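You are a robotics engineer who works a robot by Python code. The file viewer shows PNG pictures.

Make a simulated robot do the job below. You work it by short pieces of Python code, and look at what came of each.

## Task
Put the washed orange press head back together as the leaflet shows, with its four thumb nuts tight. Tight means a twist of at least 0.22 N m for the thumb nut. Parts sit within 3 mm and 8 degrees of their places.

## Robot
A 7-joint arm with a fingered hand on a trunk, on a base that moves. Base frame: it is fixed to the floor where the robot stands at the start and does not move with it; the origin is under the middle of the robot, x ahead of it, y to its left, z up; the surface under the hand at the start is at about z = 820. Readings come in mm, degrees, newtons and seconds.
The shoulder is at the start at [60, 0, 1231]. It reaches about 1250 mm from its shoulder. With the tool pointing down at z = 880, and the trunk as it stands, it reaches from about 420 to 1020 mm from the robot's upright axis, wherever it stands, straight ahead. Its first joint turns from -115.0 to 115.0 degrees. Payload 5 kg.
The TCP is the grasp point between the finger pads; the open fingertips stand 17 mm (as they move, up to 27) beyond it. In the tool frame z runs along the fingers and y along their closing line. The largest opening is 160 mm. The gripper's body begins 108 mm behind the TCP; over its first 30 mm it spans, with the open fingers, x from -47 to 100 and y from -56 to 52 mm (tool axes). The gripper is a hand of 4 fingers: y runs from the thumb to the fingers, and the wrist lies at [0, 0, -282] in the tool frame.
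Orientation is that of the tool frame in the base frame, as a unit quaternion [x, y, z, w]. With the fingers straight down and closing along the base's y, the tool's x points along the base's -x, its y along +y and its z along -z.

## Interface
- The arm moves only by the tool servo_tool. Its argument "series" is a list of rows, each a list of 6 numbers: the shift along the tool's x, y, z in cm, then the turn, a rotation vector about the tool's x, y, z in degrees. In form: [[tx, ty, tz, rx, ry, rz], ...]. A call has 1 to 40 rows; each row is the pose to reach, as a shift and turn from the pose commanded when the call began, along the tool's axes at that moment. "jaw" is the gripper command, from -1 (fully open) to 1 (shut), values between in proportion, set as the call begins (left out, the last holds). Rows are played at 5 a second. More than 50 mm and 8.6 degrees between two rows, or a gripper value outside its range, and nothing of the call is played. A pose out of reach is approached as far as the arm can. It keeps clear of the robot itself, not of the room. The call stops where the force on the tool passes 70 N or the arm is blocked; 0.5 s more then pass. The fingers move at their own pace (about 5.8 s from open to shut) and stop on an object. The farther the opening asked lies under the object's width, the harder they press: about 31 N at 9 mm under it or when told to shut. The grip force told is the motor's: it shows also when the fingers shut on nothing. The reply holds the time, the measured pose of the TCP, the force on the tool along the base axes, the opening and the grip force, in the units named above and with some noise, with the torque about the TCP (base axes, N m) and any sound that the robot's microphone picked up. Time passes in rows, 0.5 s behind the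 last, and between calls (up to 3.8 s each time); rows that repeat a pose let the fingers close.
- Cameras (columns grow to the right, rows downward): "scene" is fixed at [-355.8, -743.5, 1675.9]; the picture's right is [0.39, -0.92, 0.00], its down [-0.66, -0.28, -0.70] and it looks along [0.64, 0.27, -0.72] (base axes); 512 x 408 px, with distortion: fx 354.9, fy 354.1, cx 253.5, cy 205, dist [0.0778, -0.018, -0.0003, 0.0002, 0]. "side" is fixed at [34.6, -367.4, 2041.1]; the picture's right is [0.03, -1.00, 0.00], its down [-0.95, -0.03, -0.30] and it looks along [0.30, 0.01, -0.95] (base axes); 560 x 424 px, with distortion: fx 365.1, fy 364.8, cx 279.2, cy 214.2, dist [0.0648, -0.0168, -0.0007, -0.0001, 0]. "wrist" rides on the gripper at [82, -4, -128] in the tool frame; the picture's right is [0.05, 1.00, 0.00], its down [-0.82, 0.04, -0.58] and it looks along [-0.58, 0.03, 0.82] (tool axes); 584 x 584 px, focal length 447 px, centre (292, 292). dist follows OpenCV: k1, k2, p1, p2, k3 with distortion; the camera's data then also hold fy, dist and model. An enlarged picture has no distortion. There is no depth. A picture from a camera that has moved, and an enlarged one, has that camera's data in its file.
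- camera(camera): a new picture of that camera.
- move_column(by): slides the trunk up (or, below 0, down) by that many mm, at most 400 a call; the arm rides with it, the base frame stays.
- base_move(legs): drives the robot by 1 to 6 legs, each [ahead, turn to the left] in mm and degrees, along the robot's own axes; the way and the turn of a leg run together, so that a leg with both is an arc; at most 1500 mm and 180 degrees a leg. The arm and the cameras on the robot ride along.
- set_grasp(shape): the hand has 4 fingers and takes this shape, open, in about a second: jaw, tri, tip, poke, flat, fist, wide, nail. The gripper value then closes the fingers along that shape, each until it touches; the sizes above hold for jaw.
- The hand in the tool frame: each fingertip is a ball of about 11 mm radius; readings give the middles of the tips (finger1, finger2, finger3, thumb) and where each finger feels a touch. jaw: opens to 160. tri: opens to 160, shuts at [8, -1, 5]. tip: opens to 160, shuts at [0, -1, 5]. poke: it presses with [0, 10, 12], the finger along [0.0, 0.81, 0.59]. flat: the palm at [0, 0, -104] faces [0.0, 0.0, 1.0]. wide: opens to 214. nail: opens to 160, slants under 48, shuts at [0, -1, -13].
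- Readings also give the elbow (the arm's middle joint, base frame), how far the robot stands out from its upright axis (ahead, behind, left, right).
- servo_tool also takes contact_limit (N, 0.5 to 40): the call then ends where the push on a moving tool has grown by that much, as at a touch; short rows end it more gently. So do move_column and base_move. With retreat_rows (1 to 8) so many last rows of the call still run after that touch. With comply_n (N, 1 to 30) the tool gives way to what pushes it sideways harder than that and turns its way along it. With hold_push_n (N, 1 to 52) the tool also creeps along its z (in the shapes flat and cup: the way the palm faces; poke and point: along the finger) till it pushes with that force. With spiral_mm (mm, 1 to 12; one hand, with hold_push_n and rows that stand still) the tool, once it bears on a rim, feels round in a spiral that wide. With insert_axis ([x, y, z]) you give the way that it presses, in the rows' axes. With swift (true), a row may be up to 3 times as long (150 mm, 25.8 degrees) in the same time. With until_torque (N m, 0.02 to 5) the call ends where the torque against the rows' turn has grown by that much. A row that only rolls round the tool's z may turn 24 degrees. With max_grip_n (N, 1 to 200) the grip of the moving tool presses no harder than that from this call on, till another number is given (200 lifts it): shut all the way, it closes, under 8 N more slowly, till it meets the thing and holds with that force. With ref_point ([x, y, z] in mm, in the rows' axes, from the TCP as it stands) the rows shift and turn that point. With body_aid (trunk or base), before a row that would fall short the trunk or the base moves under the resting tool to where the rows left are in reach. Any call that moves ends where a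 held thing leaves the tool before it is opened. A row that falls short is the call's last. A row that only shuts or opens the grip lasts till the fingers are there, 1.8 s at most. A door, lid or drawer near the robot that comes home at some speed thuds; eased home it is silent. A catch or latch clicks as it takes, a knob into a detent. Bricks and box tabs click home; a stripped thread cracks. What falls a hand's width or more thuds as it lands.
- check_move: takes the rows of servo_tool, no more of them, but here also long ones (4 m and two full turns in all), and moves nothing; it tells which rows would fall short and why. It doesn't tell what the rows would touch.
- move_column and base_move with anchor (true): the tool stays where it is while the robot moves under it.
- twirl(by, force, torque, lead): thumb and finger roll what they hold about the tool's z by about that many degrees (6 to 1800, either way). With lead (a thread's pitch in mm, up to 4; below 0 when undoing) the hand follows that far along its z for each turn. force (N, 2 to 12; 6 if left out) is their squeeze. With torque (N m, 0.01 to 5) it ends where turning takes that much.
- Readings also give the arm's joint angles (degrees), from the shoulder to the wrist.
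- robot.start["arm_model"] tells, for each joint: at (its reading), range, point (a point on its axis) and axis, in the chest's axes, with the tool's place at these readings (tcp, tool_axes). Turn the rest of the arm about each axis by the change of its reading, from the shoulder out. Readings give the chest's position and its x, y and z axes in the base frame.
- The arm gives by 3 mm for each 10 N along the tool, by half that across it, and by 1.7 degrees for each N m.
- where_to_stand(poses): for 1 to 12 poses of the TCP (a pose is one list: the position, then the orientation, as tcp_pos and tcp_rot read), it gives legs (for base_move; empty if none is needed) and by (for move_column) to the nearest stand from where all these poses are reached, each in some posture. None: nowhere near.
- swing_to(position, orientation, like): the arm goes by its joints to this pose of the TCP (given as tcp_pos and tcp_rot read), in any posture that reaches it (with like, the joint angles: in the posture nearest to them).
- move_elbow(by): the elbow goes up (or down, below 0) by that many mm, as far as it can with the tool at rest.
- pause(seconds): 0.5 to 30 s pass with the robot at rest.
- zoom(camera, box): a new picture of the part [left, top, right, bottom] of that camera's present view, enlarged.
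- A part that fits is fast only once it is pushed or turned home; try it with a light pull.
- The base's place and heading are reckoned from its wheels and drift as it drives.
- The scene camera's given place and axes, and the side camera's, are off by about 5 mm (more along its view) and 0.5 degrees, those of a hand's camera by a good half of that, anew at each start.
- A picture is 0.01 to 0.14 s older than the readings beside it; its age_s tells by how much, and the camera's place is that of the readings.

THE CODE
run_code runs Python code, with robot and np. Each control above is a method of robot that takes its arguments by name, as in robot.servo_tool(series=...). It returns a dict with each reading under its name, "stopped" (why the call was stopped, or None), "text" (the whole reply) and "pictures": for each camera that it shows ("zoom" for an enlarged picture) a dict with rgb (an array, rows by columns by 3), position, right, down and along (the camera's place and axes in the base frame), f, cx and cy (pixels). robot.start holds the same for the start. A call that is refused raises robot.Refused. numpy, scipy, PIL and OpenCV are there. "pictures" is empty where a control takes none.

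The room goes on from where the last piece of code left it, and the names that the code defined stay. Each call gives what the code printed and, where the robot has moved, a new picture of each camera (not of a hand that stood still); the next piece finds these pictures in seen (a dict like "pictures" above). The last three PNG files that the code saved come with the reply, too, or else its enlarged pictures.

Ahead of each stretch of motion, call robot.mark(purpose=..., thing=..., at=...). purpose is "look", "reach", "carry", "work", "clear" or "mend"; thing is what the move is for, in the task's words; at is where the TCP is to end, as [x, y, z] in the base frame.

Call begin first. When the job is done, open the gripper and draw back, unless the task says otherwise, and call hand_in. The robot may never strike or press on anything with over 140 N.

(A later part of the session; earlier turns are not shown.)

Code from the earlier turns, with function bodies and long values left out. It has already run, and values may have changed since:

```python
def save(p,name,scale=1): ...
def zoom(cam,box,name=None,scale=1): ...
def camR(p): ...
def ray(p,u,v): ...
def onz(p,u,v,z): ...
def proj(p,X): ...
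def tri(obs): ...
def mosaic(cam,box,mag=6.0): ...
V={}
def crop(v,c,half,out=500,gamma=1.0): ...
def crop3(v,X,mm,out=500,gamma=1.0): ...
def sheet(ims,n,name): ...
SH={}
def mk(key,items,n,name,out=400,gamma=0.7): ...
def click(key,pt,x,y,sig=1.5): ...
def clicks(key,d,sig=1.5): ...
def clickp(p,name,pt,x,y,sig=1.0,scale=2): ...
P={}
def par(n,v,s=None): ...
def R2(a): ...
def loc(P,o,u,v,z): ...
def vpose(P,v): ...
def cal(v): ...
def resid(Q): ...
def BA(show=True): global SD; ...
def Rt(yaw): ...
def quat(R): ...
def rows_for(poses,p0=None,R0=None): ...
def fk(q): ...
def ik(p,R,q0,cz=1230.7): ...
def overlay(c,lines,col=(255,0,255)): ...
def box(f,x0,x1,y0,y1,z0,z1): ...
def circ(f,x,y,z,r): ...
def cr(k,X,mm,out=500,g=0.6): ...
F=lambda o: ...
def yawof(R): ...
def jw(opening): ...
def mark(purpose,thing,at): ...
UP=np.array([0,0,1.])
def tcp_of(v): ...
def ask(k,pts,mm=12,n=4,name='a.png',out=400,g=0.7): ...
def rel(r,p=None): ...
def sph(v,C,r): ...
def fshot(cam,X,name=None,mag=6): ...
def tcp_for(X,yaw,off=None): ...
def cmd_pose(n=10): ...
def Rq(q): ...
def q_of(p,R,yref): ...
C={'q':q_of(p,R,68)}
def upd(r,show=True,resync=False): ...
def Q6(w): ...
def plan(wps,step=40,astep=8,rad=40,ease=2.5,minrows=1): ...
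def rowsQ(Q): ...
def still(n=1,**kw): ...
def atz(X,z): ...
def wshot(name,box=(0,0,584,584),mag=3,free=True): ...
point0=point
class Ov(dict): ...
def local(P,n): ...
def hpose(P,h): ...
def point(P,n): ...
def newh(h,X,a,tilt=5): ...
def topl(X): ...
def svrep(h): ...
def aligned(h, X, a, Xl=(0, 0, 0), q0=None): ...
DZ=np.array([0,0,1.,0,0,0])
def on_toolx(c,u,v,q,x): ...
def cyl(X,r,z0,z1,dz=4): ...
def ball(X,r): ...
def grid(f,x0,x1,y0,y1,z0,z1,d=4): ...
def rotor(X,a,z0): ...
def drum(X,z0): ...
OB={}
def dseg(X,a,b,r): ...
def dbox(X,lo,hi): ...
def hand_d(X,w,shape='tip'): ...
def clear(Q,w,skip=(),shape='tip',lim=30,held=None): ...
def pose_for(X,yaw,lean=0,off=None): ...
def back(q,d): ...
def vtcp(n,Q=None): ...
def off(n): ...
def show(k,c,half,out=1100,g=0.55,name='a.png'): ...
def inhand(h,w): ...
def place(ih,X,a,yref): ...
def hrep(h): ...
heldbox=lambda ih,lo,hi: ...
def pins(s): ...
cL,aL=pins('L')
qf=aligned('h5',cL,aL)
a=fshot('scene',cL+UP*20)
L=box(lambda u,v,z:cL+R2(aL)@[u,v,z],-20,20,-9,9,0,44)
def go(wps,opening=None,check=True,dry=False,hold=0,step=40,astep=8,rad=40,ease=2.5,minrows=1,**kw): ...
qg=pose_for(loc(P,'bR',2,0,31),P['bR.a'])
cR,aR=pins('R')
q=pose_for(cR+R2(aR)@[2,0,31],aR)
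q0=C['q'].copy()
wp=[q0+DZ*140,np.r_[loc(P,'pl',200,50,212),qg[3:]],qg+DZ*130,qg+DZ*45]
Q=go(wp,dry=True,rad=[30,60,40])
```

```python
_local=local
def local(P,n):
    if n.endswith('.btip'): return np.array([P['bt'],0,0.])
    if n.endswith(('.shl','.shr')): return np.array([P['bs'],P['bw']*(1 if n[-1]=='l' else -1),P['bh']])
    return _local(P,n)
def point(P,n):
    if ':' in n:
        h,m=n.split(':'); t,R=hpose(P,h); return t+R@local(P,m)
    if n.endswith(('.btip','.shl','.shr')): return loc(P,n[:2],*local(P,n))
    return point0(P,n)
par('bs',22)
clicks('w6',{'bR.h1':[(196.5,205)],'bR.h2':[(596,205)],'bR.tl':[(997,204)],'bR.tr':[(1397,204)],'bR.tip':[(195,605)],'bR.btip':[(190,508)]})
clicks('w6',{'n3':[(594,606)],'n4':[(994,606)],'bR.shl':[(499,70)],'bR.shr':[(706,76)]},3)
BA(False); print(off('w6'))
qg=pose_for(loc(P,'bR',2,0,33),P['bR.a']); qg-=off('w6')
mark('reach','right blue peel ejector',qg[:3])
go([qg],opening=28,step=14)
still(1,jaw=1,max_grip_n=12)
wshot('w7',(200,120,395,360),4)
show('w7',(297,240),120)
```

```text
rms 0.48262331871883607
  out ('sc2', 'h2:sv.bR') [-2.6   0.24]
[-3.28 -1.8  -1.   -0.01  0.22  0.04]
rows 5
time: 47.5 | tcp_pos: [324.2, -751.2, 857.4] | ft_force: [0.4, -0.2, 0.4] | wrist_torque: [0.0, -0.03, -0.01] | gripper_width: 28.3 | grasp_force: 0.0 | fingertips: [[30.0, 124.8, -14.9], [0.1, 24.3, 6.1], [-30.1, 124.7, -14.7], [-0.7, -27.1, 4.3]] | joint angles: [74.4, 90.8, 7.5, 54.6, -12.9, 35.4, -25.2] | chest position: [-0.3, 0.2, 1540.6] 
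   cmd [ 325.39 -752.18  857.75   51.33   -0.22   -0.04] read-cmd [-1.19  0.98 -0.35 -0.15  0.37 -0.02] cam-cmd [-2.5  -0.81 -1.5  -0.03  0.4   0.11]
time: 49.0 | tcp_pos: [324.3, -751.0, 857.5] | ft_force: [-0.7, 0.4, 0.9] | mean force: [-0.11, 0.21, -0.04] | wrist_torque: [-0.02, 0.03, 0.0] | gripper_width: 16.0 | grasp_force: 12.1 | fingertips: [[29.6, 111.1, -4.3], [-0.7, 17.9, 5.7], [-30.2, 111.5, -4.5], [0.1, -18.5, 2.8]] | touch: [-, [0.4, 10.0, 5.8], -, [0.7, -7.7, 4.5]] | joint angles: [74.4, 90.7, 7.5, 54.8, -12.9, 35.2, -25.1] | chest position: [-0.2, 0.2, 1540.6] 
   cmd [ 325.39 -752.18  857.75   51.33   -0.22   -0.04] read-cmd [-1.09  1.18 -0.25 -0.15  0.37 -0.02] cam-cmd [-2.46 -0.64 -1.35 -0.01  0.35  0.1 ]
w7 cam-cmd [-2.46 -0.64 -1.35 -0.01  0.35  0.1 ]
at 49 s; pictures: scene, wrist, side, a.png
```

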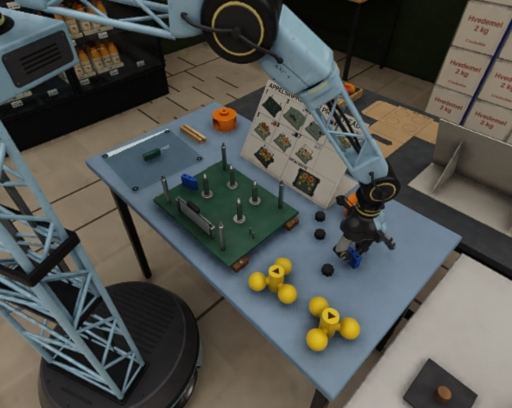

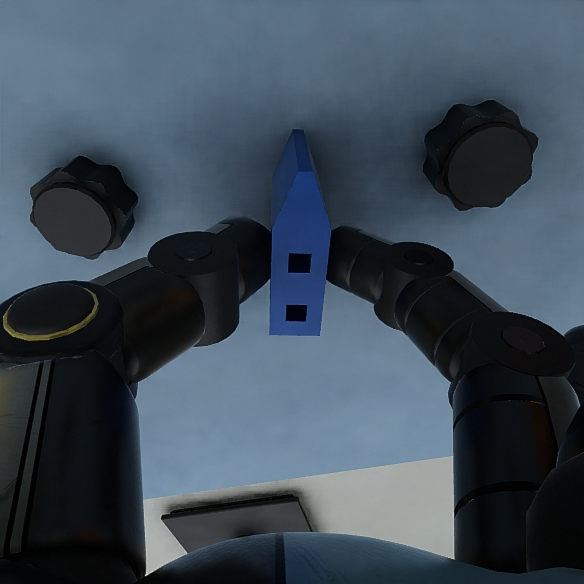

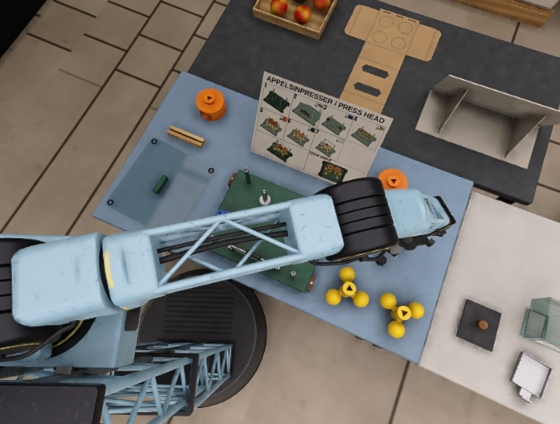

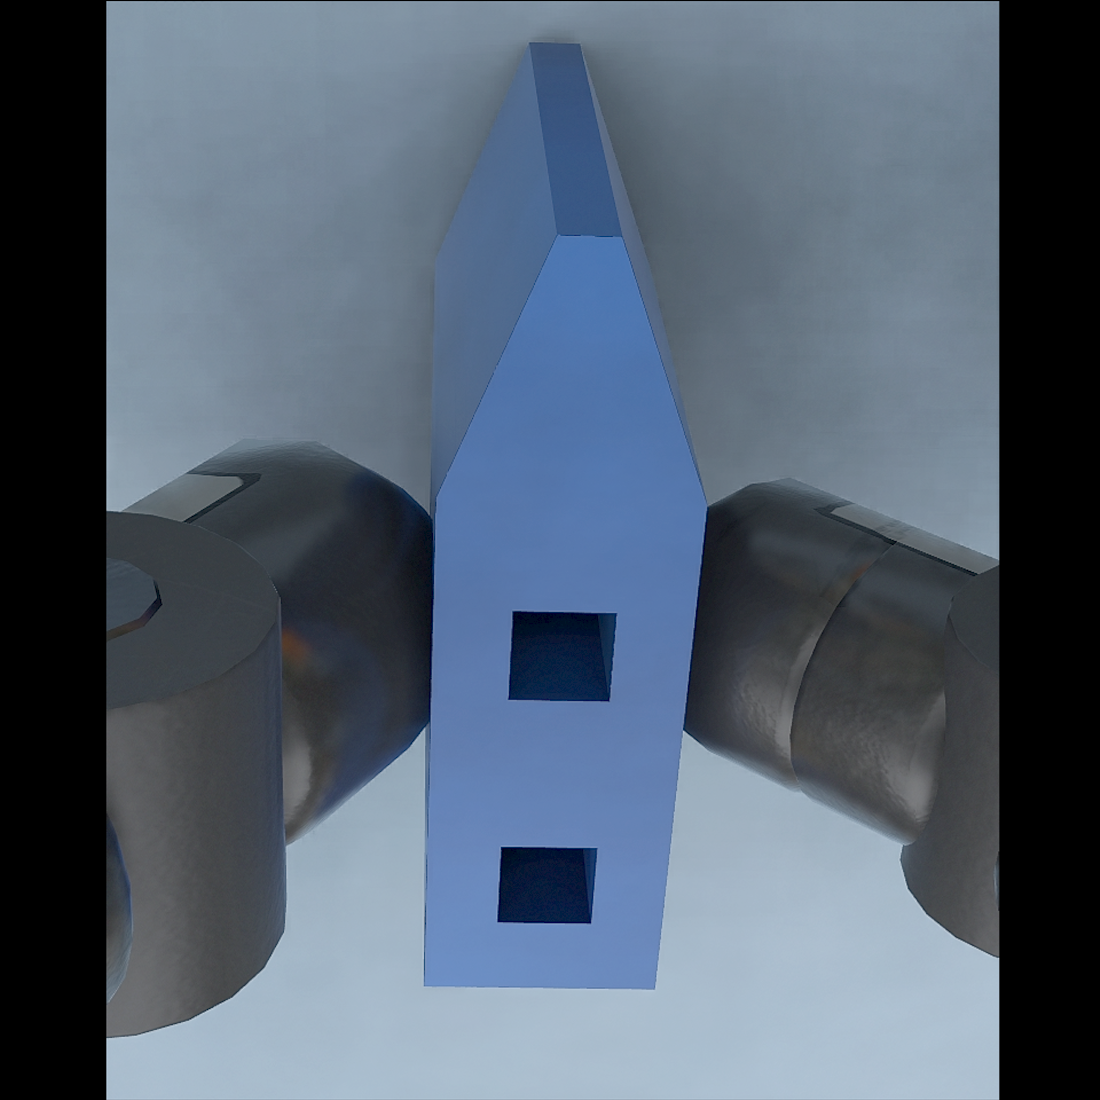

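```python
newh('h7',loc(P,'bR',0,0,0),P['bR.a'])
BRc=dict(tl=(425,986),tr=(655,990),h1=(547,886),h2=(562,657),tip=(590.5,236),btip=(555,43),shl=(437,498),shr=(707,504))
clicks('w7',{'h7:bR.'+k:[v] for k,v in BRc.items()})
BA(False); hrep('h7'); ih=inhand('h7','w7'); cR,aR=pins('R')
qf=place(ih,cR,aR,53)-np.array([-1.7,-1,-0.5,0,.2,.15]); print(qf)
q0=C['q'].copy()
wp=[q0+DZ*110,qf+DZ*85,qf+DZ*36]
Q=go(wp,dry=True)
_clear=clear
def clear(Q,w,skip=(),shape='tip',lim=30,held=None):
    import io,contextlib
    s=io.StringIO()
    with contextlib.redirect_stdout(s): _clear(Q,w,skip,shape,lim,held)
    print(s.getvalue().strip()); l=eval(s.getvalue().split(':',1)[1]); return l[0][1][0] if l else lim
m=clear(Q,18,['bR'],lim=30,held=heldbox(ih,[-20,-9,0],[40,9,44]))
assert m>4
mark('carry','right blue peel ejector',qf[:3])
go(wp,step=35)
wshot('w8')
X=cR+UP*40; fshot('scene',X,'sc8'); fshot('side',X,'sd8')
show('w8',(297,240),120)
ask('m8',[('w8',k) for k in('kFR','kBR','n1','n2','n3','n4','y1.c','y2.c')],mm=22,name='b.png')
cs=[cr('sc8',X,55,700),cr('sd8',X,55,700)]; SH['f8']=(cs,2,700); sheet(cs,2,'c.png')
```

```text
rms 0.47770517980091637
  out ('sc2', 'h2:sv.bR') [-2.6   0.24]
h7 at [ 319.96 -755.99  818.96] plate [413.24 129.62   0.21] a 51.44±0.17 tilt [1.17 2.11] ± [0.21 0.21]
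[ 274.23 -453.98  892.7    53.5    -1.17   -2.24]
13 every row is in reach
clearance: [(('postBR', 'idle'), (8.6, 12.0)), (('postFR', 'thumb'), (13.1, 11.75)), (('n3', 'idle'), (18.0, 0.0)), (('sFR', 'held'), (27.3, 12.0))]
rows 15
time: 52.4 | tcp_pos: [273.5, -453.4, 930.3] | ft_force: [0.0, 0.7, -0.9] | wrist_torque: [-0.04, 0.0, -0.03] | gripper_width: 16.1 | grasp_force: 11.9 | fingertips: [[30.5, 95.2, 3.6], [-0.7, 17.9, 5.7], [-29.7, 94.9, 4.4], [0.1, -18.5, 2.8]] | touch: [-, [-0.1, 9.9, 5.1], -, [0.0, -7.7, 4.4]] | joint angles: [65.9, 69.6, 0.2, 114.5, -13.0, -6.0, -16.4] | chest position: [0.6, 1.0, 1539.5] 
   cmd [ 274.23 -453.98  928.7    53.5    -1.17   -2.24] read-cmd [-0.73  0.58  1.6   0.09  0.3   0.13] cam-cmd [-0.38  0.02  0.78  0.02  0.2   0.28]
w8 cam-cmd [-0.38  0.02  0.78  0.02  0.2   0.28]
at 52 s; pictures: scene, wrist, side, a.png, b.png, c.png
```

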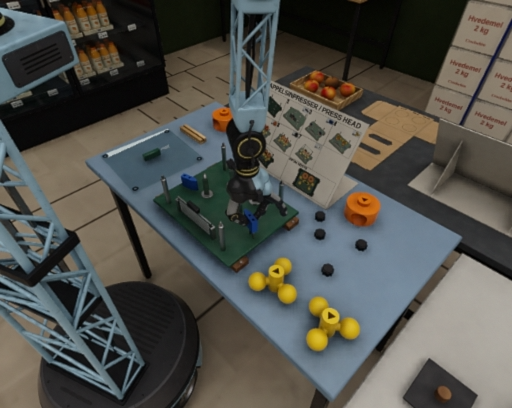

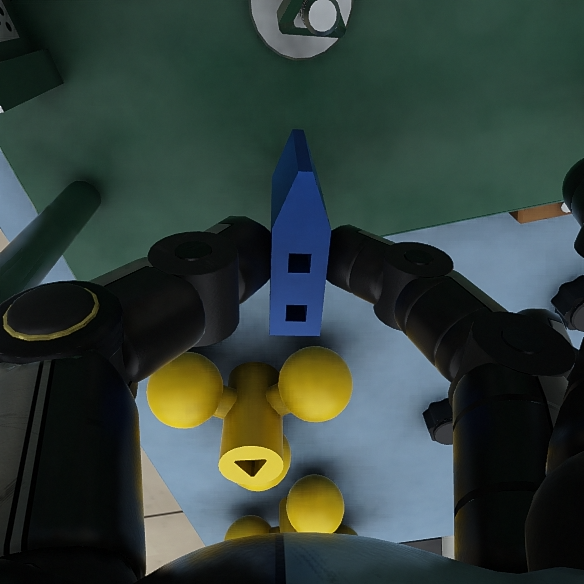

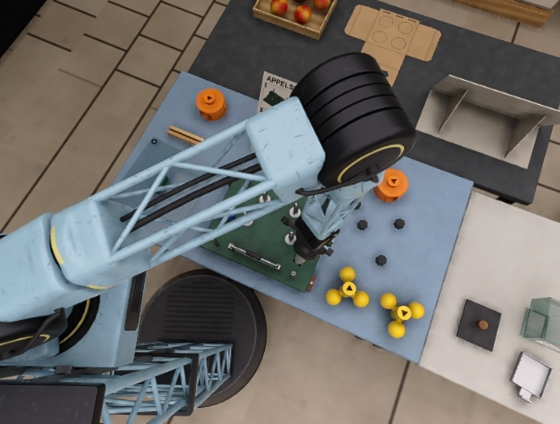

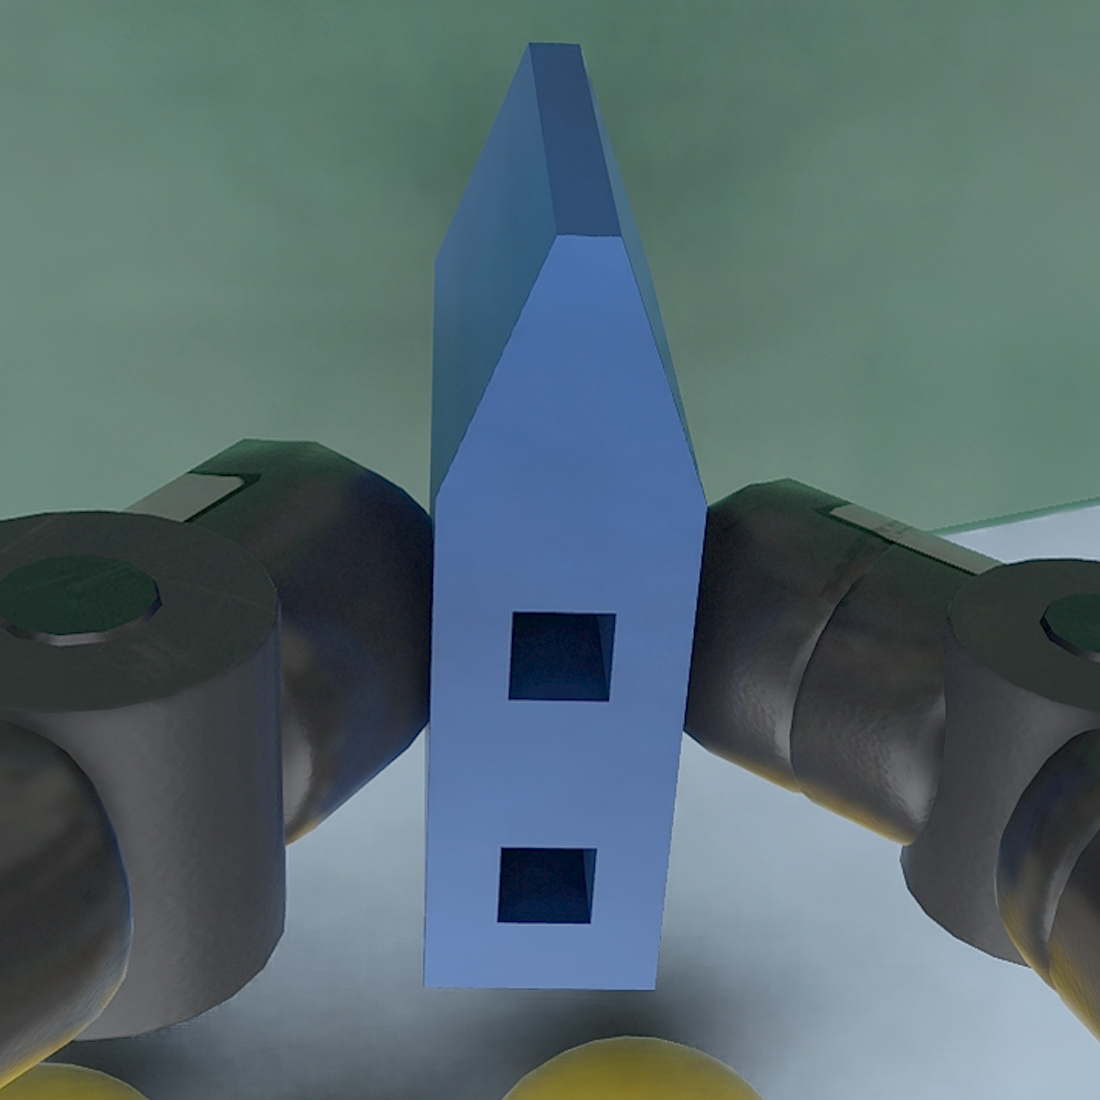

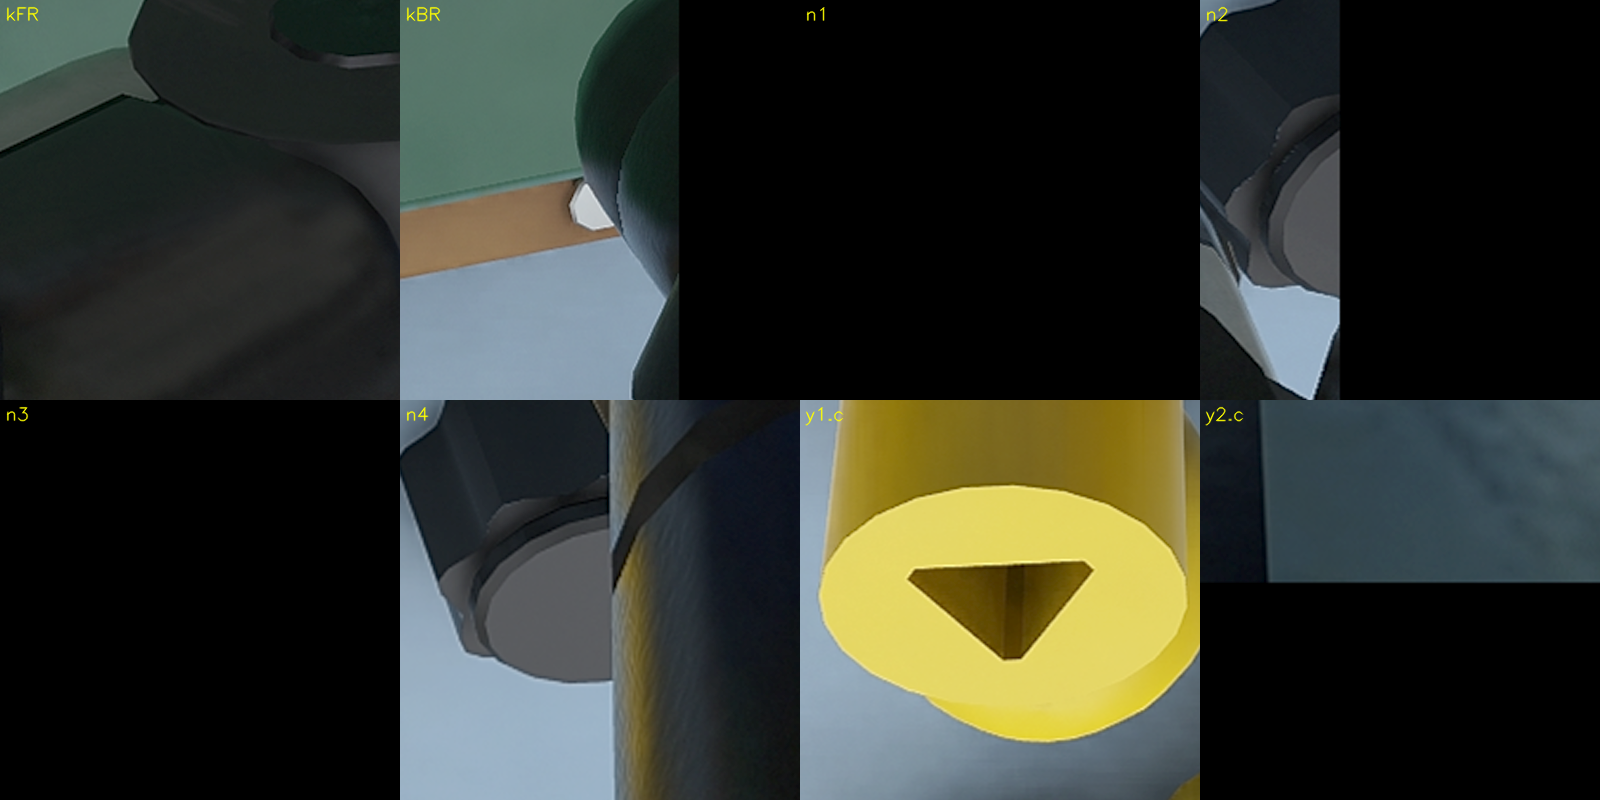

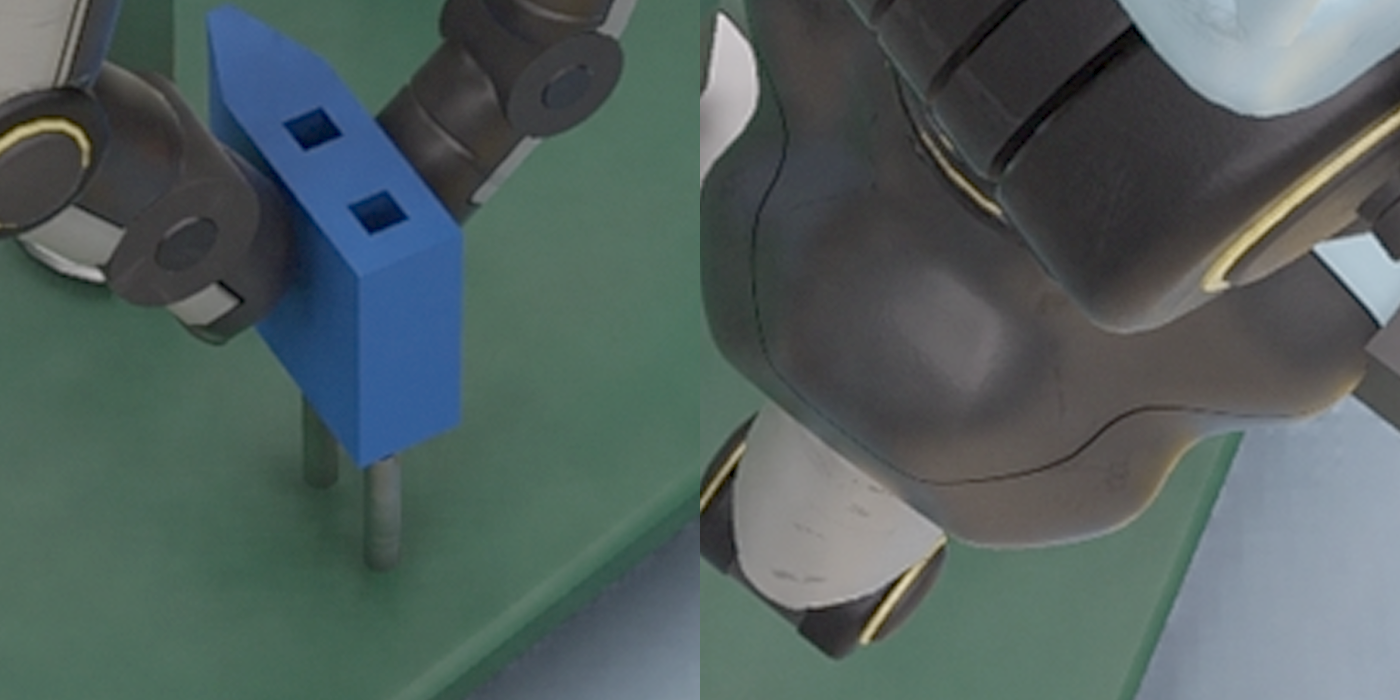

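```python
newh('h8',cR+UP*37,aR)
clicks('w8',{'h8:bR.'+k:[v] for k,v in BRc.items()})
clicks('f8',{'h8:bR.'+k:[v] for k,v in dict(h1=(379,213),h2=(314,129),tl=(360,276),tr=(461,233),bl=(359,467),br=(460,425),tip=(217,10)).items()},2)
clicks('m8',{'y1.c0':[(1089,565)],'y1.c1':[(911,574)],'y1.c2':[(1012,660)],'kBR':[(603,203,3)]})
clicks('m2',{'y1.c0':[(304,1247)],'y1.c1':[(89,1218)],'y1.c2':[(151,1335)]},2)
show('w8',(305,55),60,g=0.5)
```

```text
at 52 s; pictures: a.png
```

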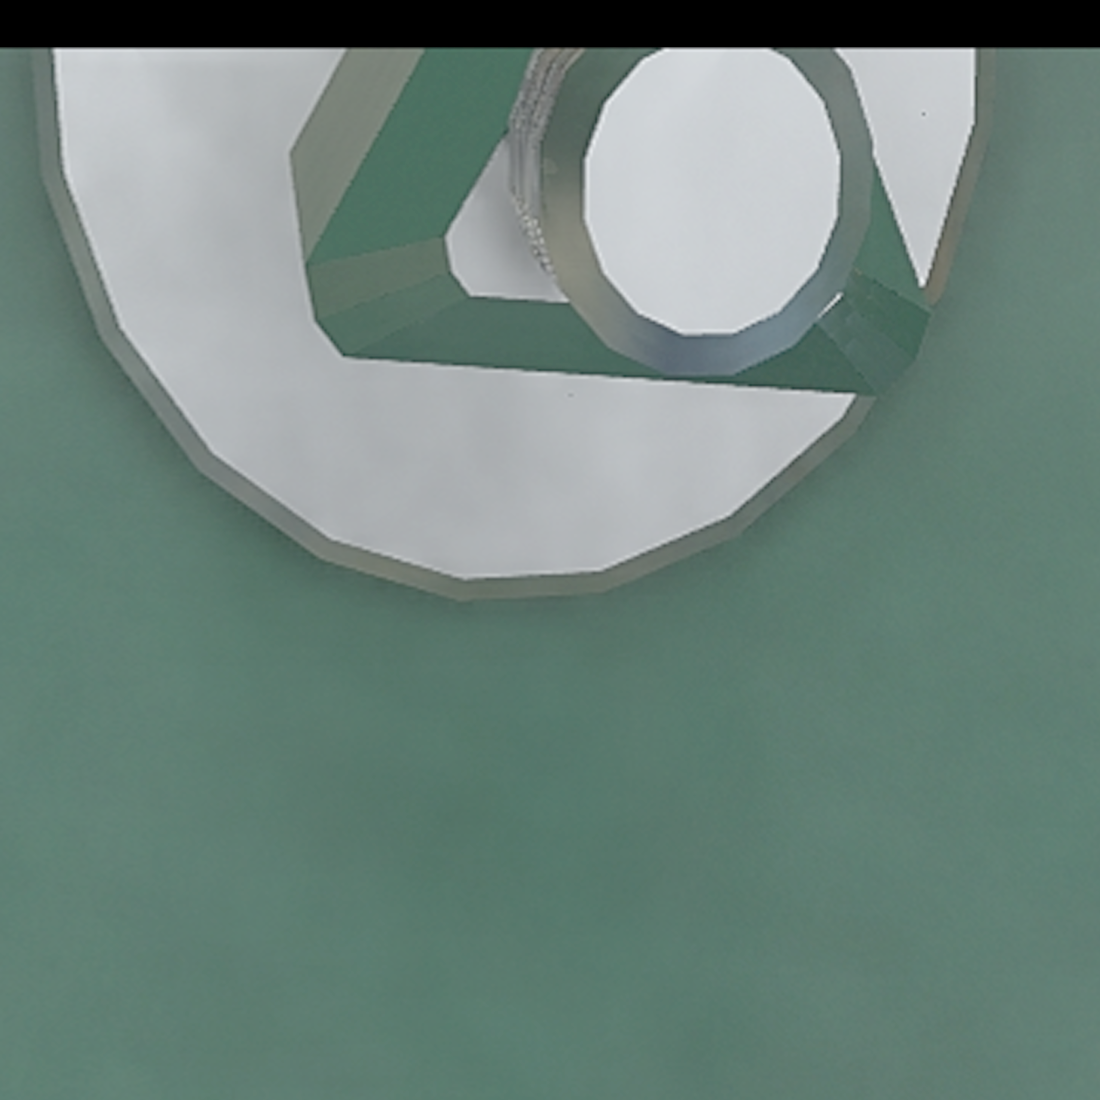

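```python
_point=point
def point(P,n):
    o,_,s=n.partition('.')
    if o in('sBL','sBR','sFL','sFR') and s[0]=='s': return loc(P,'pl',P[o+'.u'],P[o+'.v'],P['zsho'])+R2(P[o+'.a']+120*int(s[1]))[:,0]*P['rsho']
    return _point(P,n)
par('zsho',101);par('rsho',10)
clicks('w8',{'sFR.top':[(712,189)],'sFR.s1':[(316,322)],'sFR.s2':[(918,360)]},4)
clicks('sh',{'sFL.s1':[(968,551)],'sFL.s2':[(1046,550)],'sBR.s1':[(576,554)],'sBR.s2':[(653,554)],'sFR.s1':[(1386,560)],'sFR.s2':[(1455,534)],'sBL.s1':[(187,566)],'sBL.s2':[(256,543)]},3)
BA(False); hrep('h8'); cR,aR=pins('R'); print(cR,aR,off('w8'),P['sFR.a'],P['zsho'],P['rsho']); qf=aligned('h8',cR,aR); print(qf,qf-C['q'])
assert np.abs((qf-C['q'])[[0,1,3,4,5]]).max()<3
mark('carry','right blue peel ejector',qf[:3])
go([qf+DZ*33,qf-DZ*3],step=4,astep=3,rad=1,ease=0,contact_limit=5)
a=fshot('scene',cR+UP*20)
L=box(lambda u,v,z:cR+R2(aR)@[u,v,z],-20,20,-9,9,0,44)
save(overlay(cr(a,cR+UP*20,60,900),L),'a.png')
```

```text
rms 0.48229832290585845
  out ('sc2', 'h2:sv.bR') [-2.6   0.24]
h8 at [ 271.5  -458.13  891.31] plate [155.15 -26.84  72.82] a 53.71±0.12 tilt [0.01 0.18] ± [0.17 0.17]
[ 271.25 -458.98  854.49] 53.62547759436819 [-0.96  0.08  0.6   0.09  0.21  0.28] 53.19951285444592 101.26329986126511 10.116092889616642
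[ 273.87 -454.83  891.9    53.41   -1.18   -2.42] [ -0.36  -0.85 -36.81  -0.09  -0.01  -0.18]
rows 10
time: 55.1 | tcp_pos: [274.6, -455.5, 891.2] | ft_force: [-0.5, -0.6, 0.5] | wrist_torque: [-0.01, -0.01, 0.01] | gripper_width: 16.8 | grasp_force: 12.0 | fingertips: [[30.5, 95.2, 3.6], [-0.3, 16.8, 4.5], [-29.7, 94.9, 4.4], [0.1, -18.5, 2.8]] | touch: [-, [0.1, 9.8, 5.9], -, [0.3, -7.9, 3.9]] | joint angles: [66.1, 73.9, 0.2, 111.4, -13.3, -7.7, -16.5] | chest position: [0.3, -0.1, 1539.9] | stopped in row 10: the force on the tool changed by as much as was asked; the commanded pose now lies on the row's line, as far along as the tool got 
   cmd [ 273.68 -455.04  891.28   53.41   -1.17   -2.39] read-cmd [ 0.92 -0.46 -0.08  0.13 -0.05 -0.28] cam-cmd [ 0.35  0.43  1.2   0.09 -0.04 -0.15]
   on line [ 273.87 -454.83  891.29   53.41   -1.18   -2.42]
at 55 s; pictures: scene, wrist, side, a.png
```

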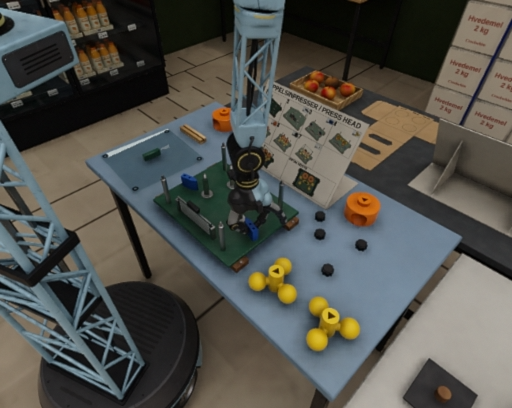

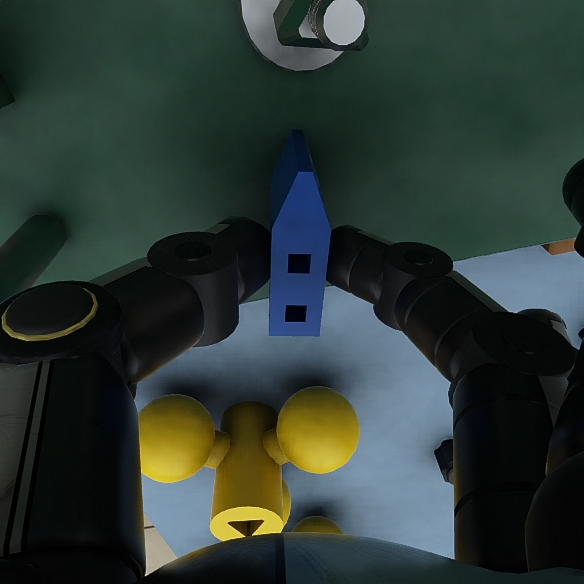

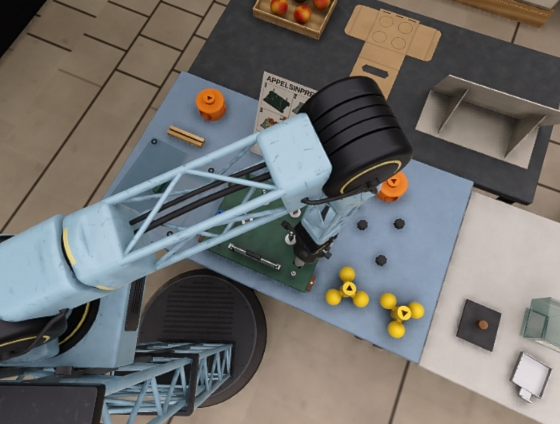

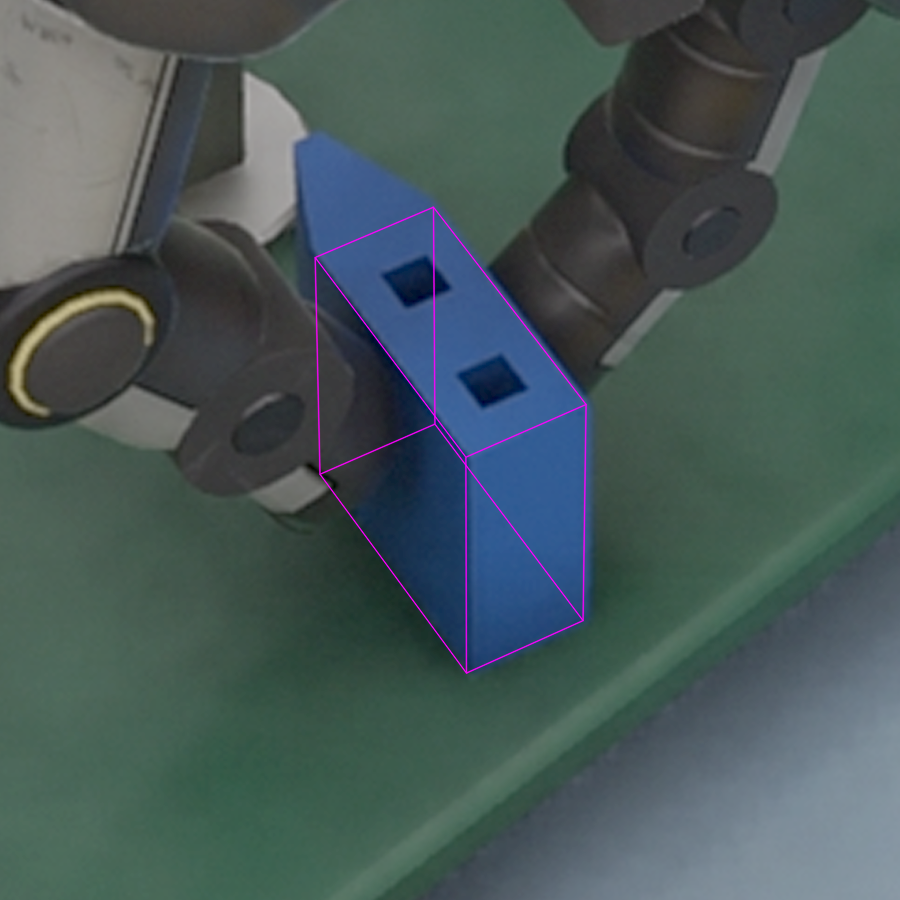

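```python
OB['bR']=grid(lambda u,v,z:cR+R2(aR)@[u,v,z],-20,40,-9,9,0,44)
def rot_lines(v,t,R,rr=50,rb=24,zb=30):
    f=lambda x,y,z:t+R@[x,y,z]; L=circ(f,0,0,P['hy'],20)+circ(f,0,0,0,20)
    for k in range(3): L+=sph(v,f(*(rr*R2(120*k)[:2,0]),zb),rb)
    return L+[[f(*(P['rh']*R2(120*k)[:2,0]),P['hy']) for k in range(4)]]
sheet([overlay(cr(k,loc(P,'y1',0,0,35),85,600),rot_lines(V[k],loc(P,'y1',0,0,0),R2(P['y1.a']))) for k in('sd0','sc0','w8')],3,'a.png')
print({k:round(P[k+'.a'],2) for k in('y1','y2','oL','oR','sFL','sFR','sBL','sBR')})
for s in('sFL','sFR'):
    for d in(-60,-30,-15,0,15,30,45,60,75,120,180):
        yaw=P[s+'.a']+d; q=pose_for(point(P,s+'.col')+UP*64,yaw); print(s,round(yaw),end=' '); clear([q,q+DZ*90],50,[s],lim=20)
```

```text
{'y1': np.float64(-1.87), 'y2': np.float64(43.53), 'oL': np.float64(37.41), 'oR': np.float64(60.67), 'sFL': np.float64(24.55), 'sFR': np.float64(53.2), 'sBL': np.float64(52.4), 'sBR': np.float64(23.88)}
sFL -35 clearance: [(('bL', 'thumb'), (12.6, 0.0)), (('sFR', 'idle'), (16.1, 0.0))]
sFL -5 clearance: [(('bL', 'thumb'), (10.4, 0.0)), (('sFR', 'idle'), (16.7, 0.0))]
sFL 10 clearance: [(('bL', 'thumb'), (10.6, 0.0))]
sFL 25 clearance: [(('sBL', 'idle'), (-2.4, 0.0)), (('bL', 'thumb'), (13.5, 0.0))]
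sFL 40 clearance: [(('sBL', 'idle'), (-11.5, 0.0)), (('bL', 'thumb'), (19.2, 0.0))]
sFL 55 clearance: [(('sBL', 'idle'), (5.4, 0.0))]
sFL 70 clearance: [(('sBL', 'idle'), (-12.8, 0.0)), (('postBL', 'idle'), (3.1, 0.0))]
sFL 85 clearance: [(('sBL', 'idle'), (0.8, 0.0)), (('postBL', 'idle'), (1.4, 0.0))]
sFL 100 clearance: [(('postBL', 'idle'), (-1.9, 0.0))]
sFL 145 clearance: [(('bL', 'idle'), (12.3, 0.0)), (('bL', 'finger'), (12.6, 0.0))]
sFL 205 clearance: [(('postFL', 'idle'), (-10.8, 0.25)), (('bL', 'finger'), (13.9, 0.0)), (('bL', 'idle'), (15.6, 0.0))]
sFR -7 clearance: [(('bR', 'finger'), (13.5, 0.0)), (('bR', 'idle'), (13.9, 0.0))]
sFR 23 clearance: [(('postBR', 'idle'), (3.9, 0.0))]
sFR 38 clearance: [(('postBR', 'idle'), (0.7, 0.0))]
sFR 53 clearance: [(('sBR', 'idle'), (-1.7, 0.0)), (('postBR', 'idle'), (-1.0, 0.0))]
sFR 68 clearance: [(('sBR', 'idle'), (-11.5, 0.0)), (('postBR', 'idle'), (6.5, 0.0))]
sFR 83 clearance: [(('sBR', 'idle'), (6.0, 0.0))]
sFR 98 clearance: [(('sBR', 'idle'), (-12.4, 0.0)), (('bR', 'thumb'), (18.8, 0.0))]
sFR 113 clearance: [(('sBR', 'idle'), (0.2, 0.0)), (('bR', 'thumb'), (13.4, 0.0))]
sFR 128 clearance: [(('bR', 'thumb'), (10.9, 0.0))]
sFR 173 clearance: [(('bR', 'thumb'), (13.2, 0.0)), (('sFL', 'idle'), (16.9, 0.0))]
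sFR 233 clearance: [(('sieve', 'idle'), (-6.5, 0.0))]
at 55 s; pictures: a.png
```

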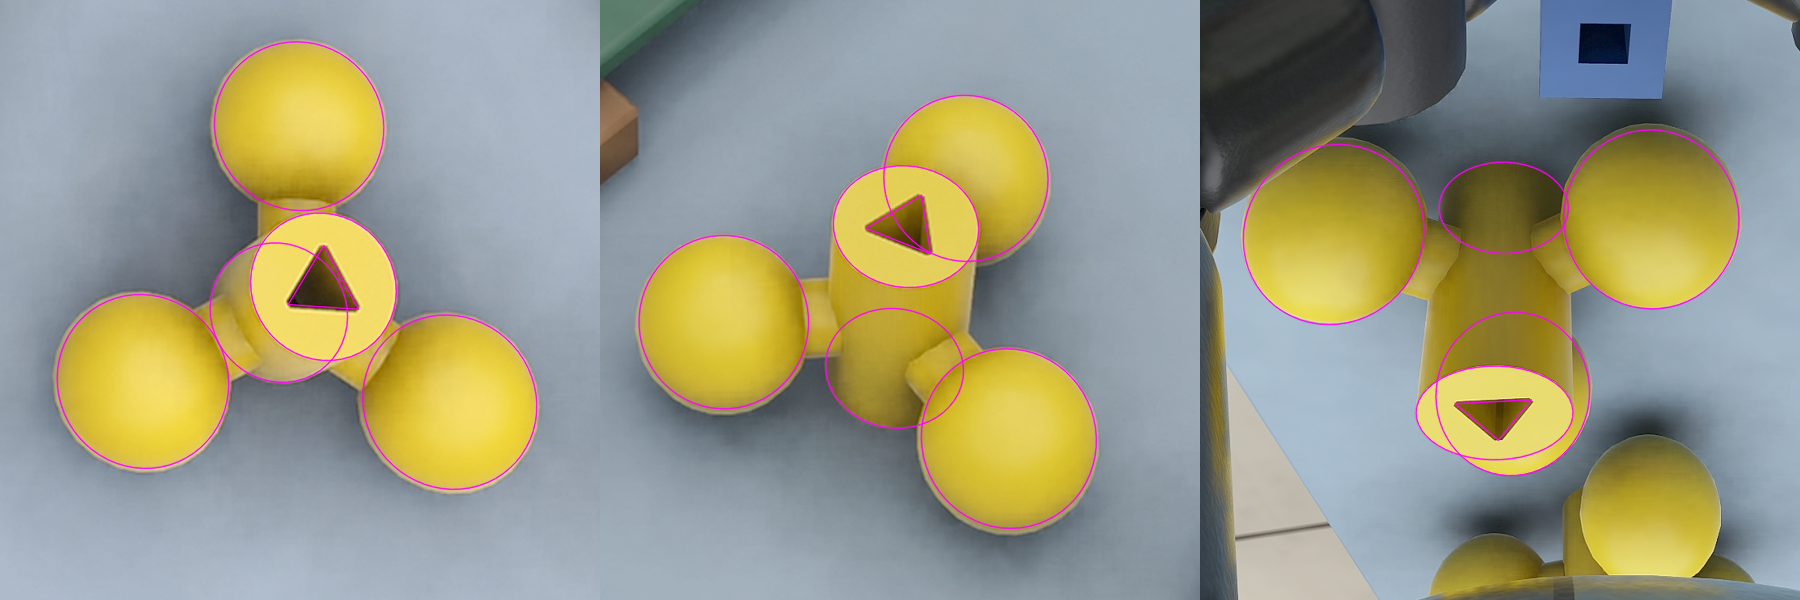

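```python
qg=pose_for(loc(P,'y1',0,0,64.5),P['y1.a']+60)-np.array([-1,0,0.3,0,.15,.1])
q0=C['q'].copy()
wp=[q0+DZ*75,qg+DZ*80,qg+DZ*40]
Q=go(wp,dry=True,rad=35); m=clear(Q,40,['bR']); assert m>5
mark('clear','right blue peel ejector',(q0+DZ*75)[:3])
still(1,jaw=jw(28))
mark('reach','yellow rotor',qg[:3])
go(wp,opening=60,rad=35,step=30)
wshot('w9')
ask('w9',['y1.c0','y1.c1','y1.c2','y2.c0','y2.c1','y2.c2','n4','kFR'],mm=18)
```

```text
9 every row is in reach
clearance: [(('postFR', 'thumb'), (7.8, 1.25)), (('postBR', 'idle'), (9.4, 1.0)), (('y1', 'thumb'), (21.1, 8.0)), (('y1', 'finger'), (21.3, 8.0))]
time: 56.6 | tcp_pos: [274.7, -455.8, 891.0] | ft_force: [-0.4, 0.7, -0.2] | mean force: [-0.19, 0.17, 0.55] | wrist_torque: [-0.02, -0.02, -0.01] | gripper_width: 28.7 | grasp_force: 0.0 | fingertips: [[29.8, 116.2, -7.7], [0.6, 23.2, 6.5], [-29.8, 119.6, -10.7], [0.3, -26.0, 4.4]] | joint angles: [66.2, 74.0, 0.2, 111.4, -13.3, -7.8, -16.5] | chest position: [0.5, -0.3, 1540.0] 
   cmd [ 273.87 -454.83  891.29   53.41   -1.18   -2.42] read-cmd [ 0.83 -0.97 -0.29  0.13 -0.04 -0.25] cam-cmd [ 0.2  -0.11  0.99  0.09 -0.05 -0.14]
rows 11
time: 59.3 | tcp_pos: [162.9, -580.3, 928.2] | ft_force: [0.0, 0.1, -0.3] | wrist_torque: [-0.03, 0.01, 0.02] | gripper_width: 60.6 | grasp_force: 0.0 | fingertips: [[29.9, 124.7, -15.2], [0.5, 40.2, 6.8], [-29.6, 124.4, -14.2], [-0.9, -42.2, 3.5]] | joint angles: [83.0, 71.1, 3.4, 101.7, -23.4, 7.6, -27.0] | chest position: [0.2, -0.3, 1540.0] 
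   cmd [ 161.21 -580.2   927.69   58.13   -0.15   -0.1 ] read-cmd [ 1.69 -0.1   0.51  0.12  0.02 -0.37] cam-cmd [ 1.36  0.07 -1.09  0.1   0.02 -0.  ]
w9 cam-cmd [ 1.36  0.07 -1.09  0.1   0.02 -0.  ]
at 59 s; pictures: scene, wrist, side, a.png
```

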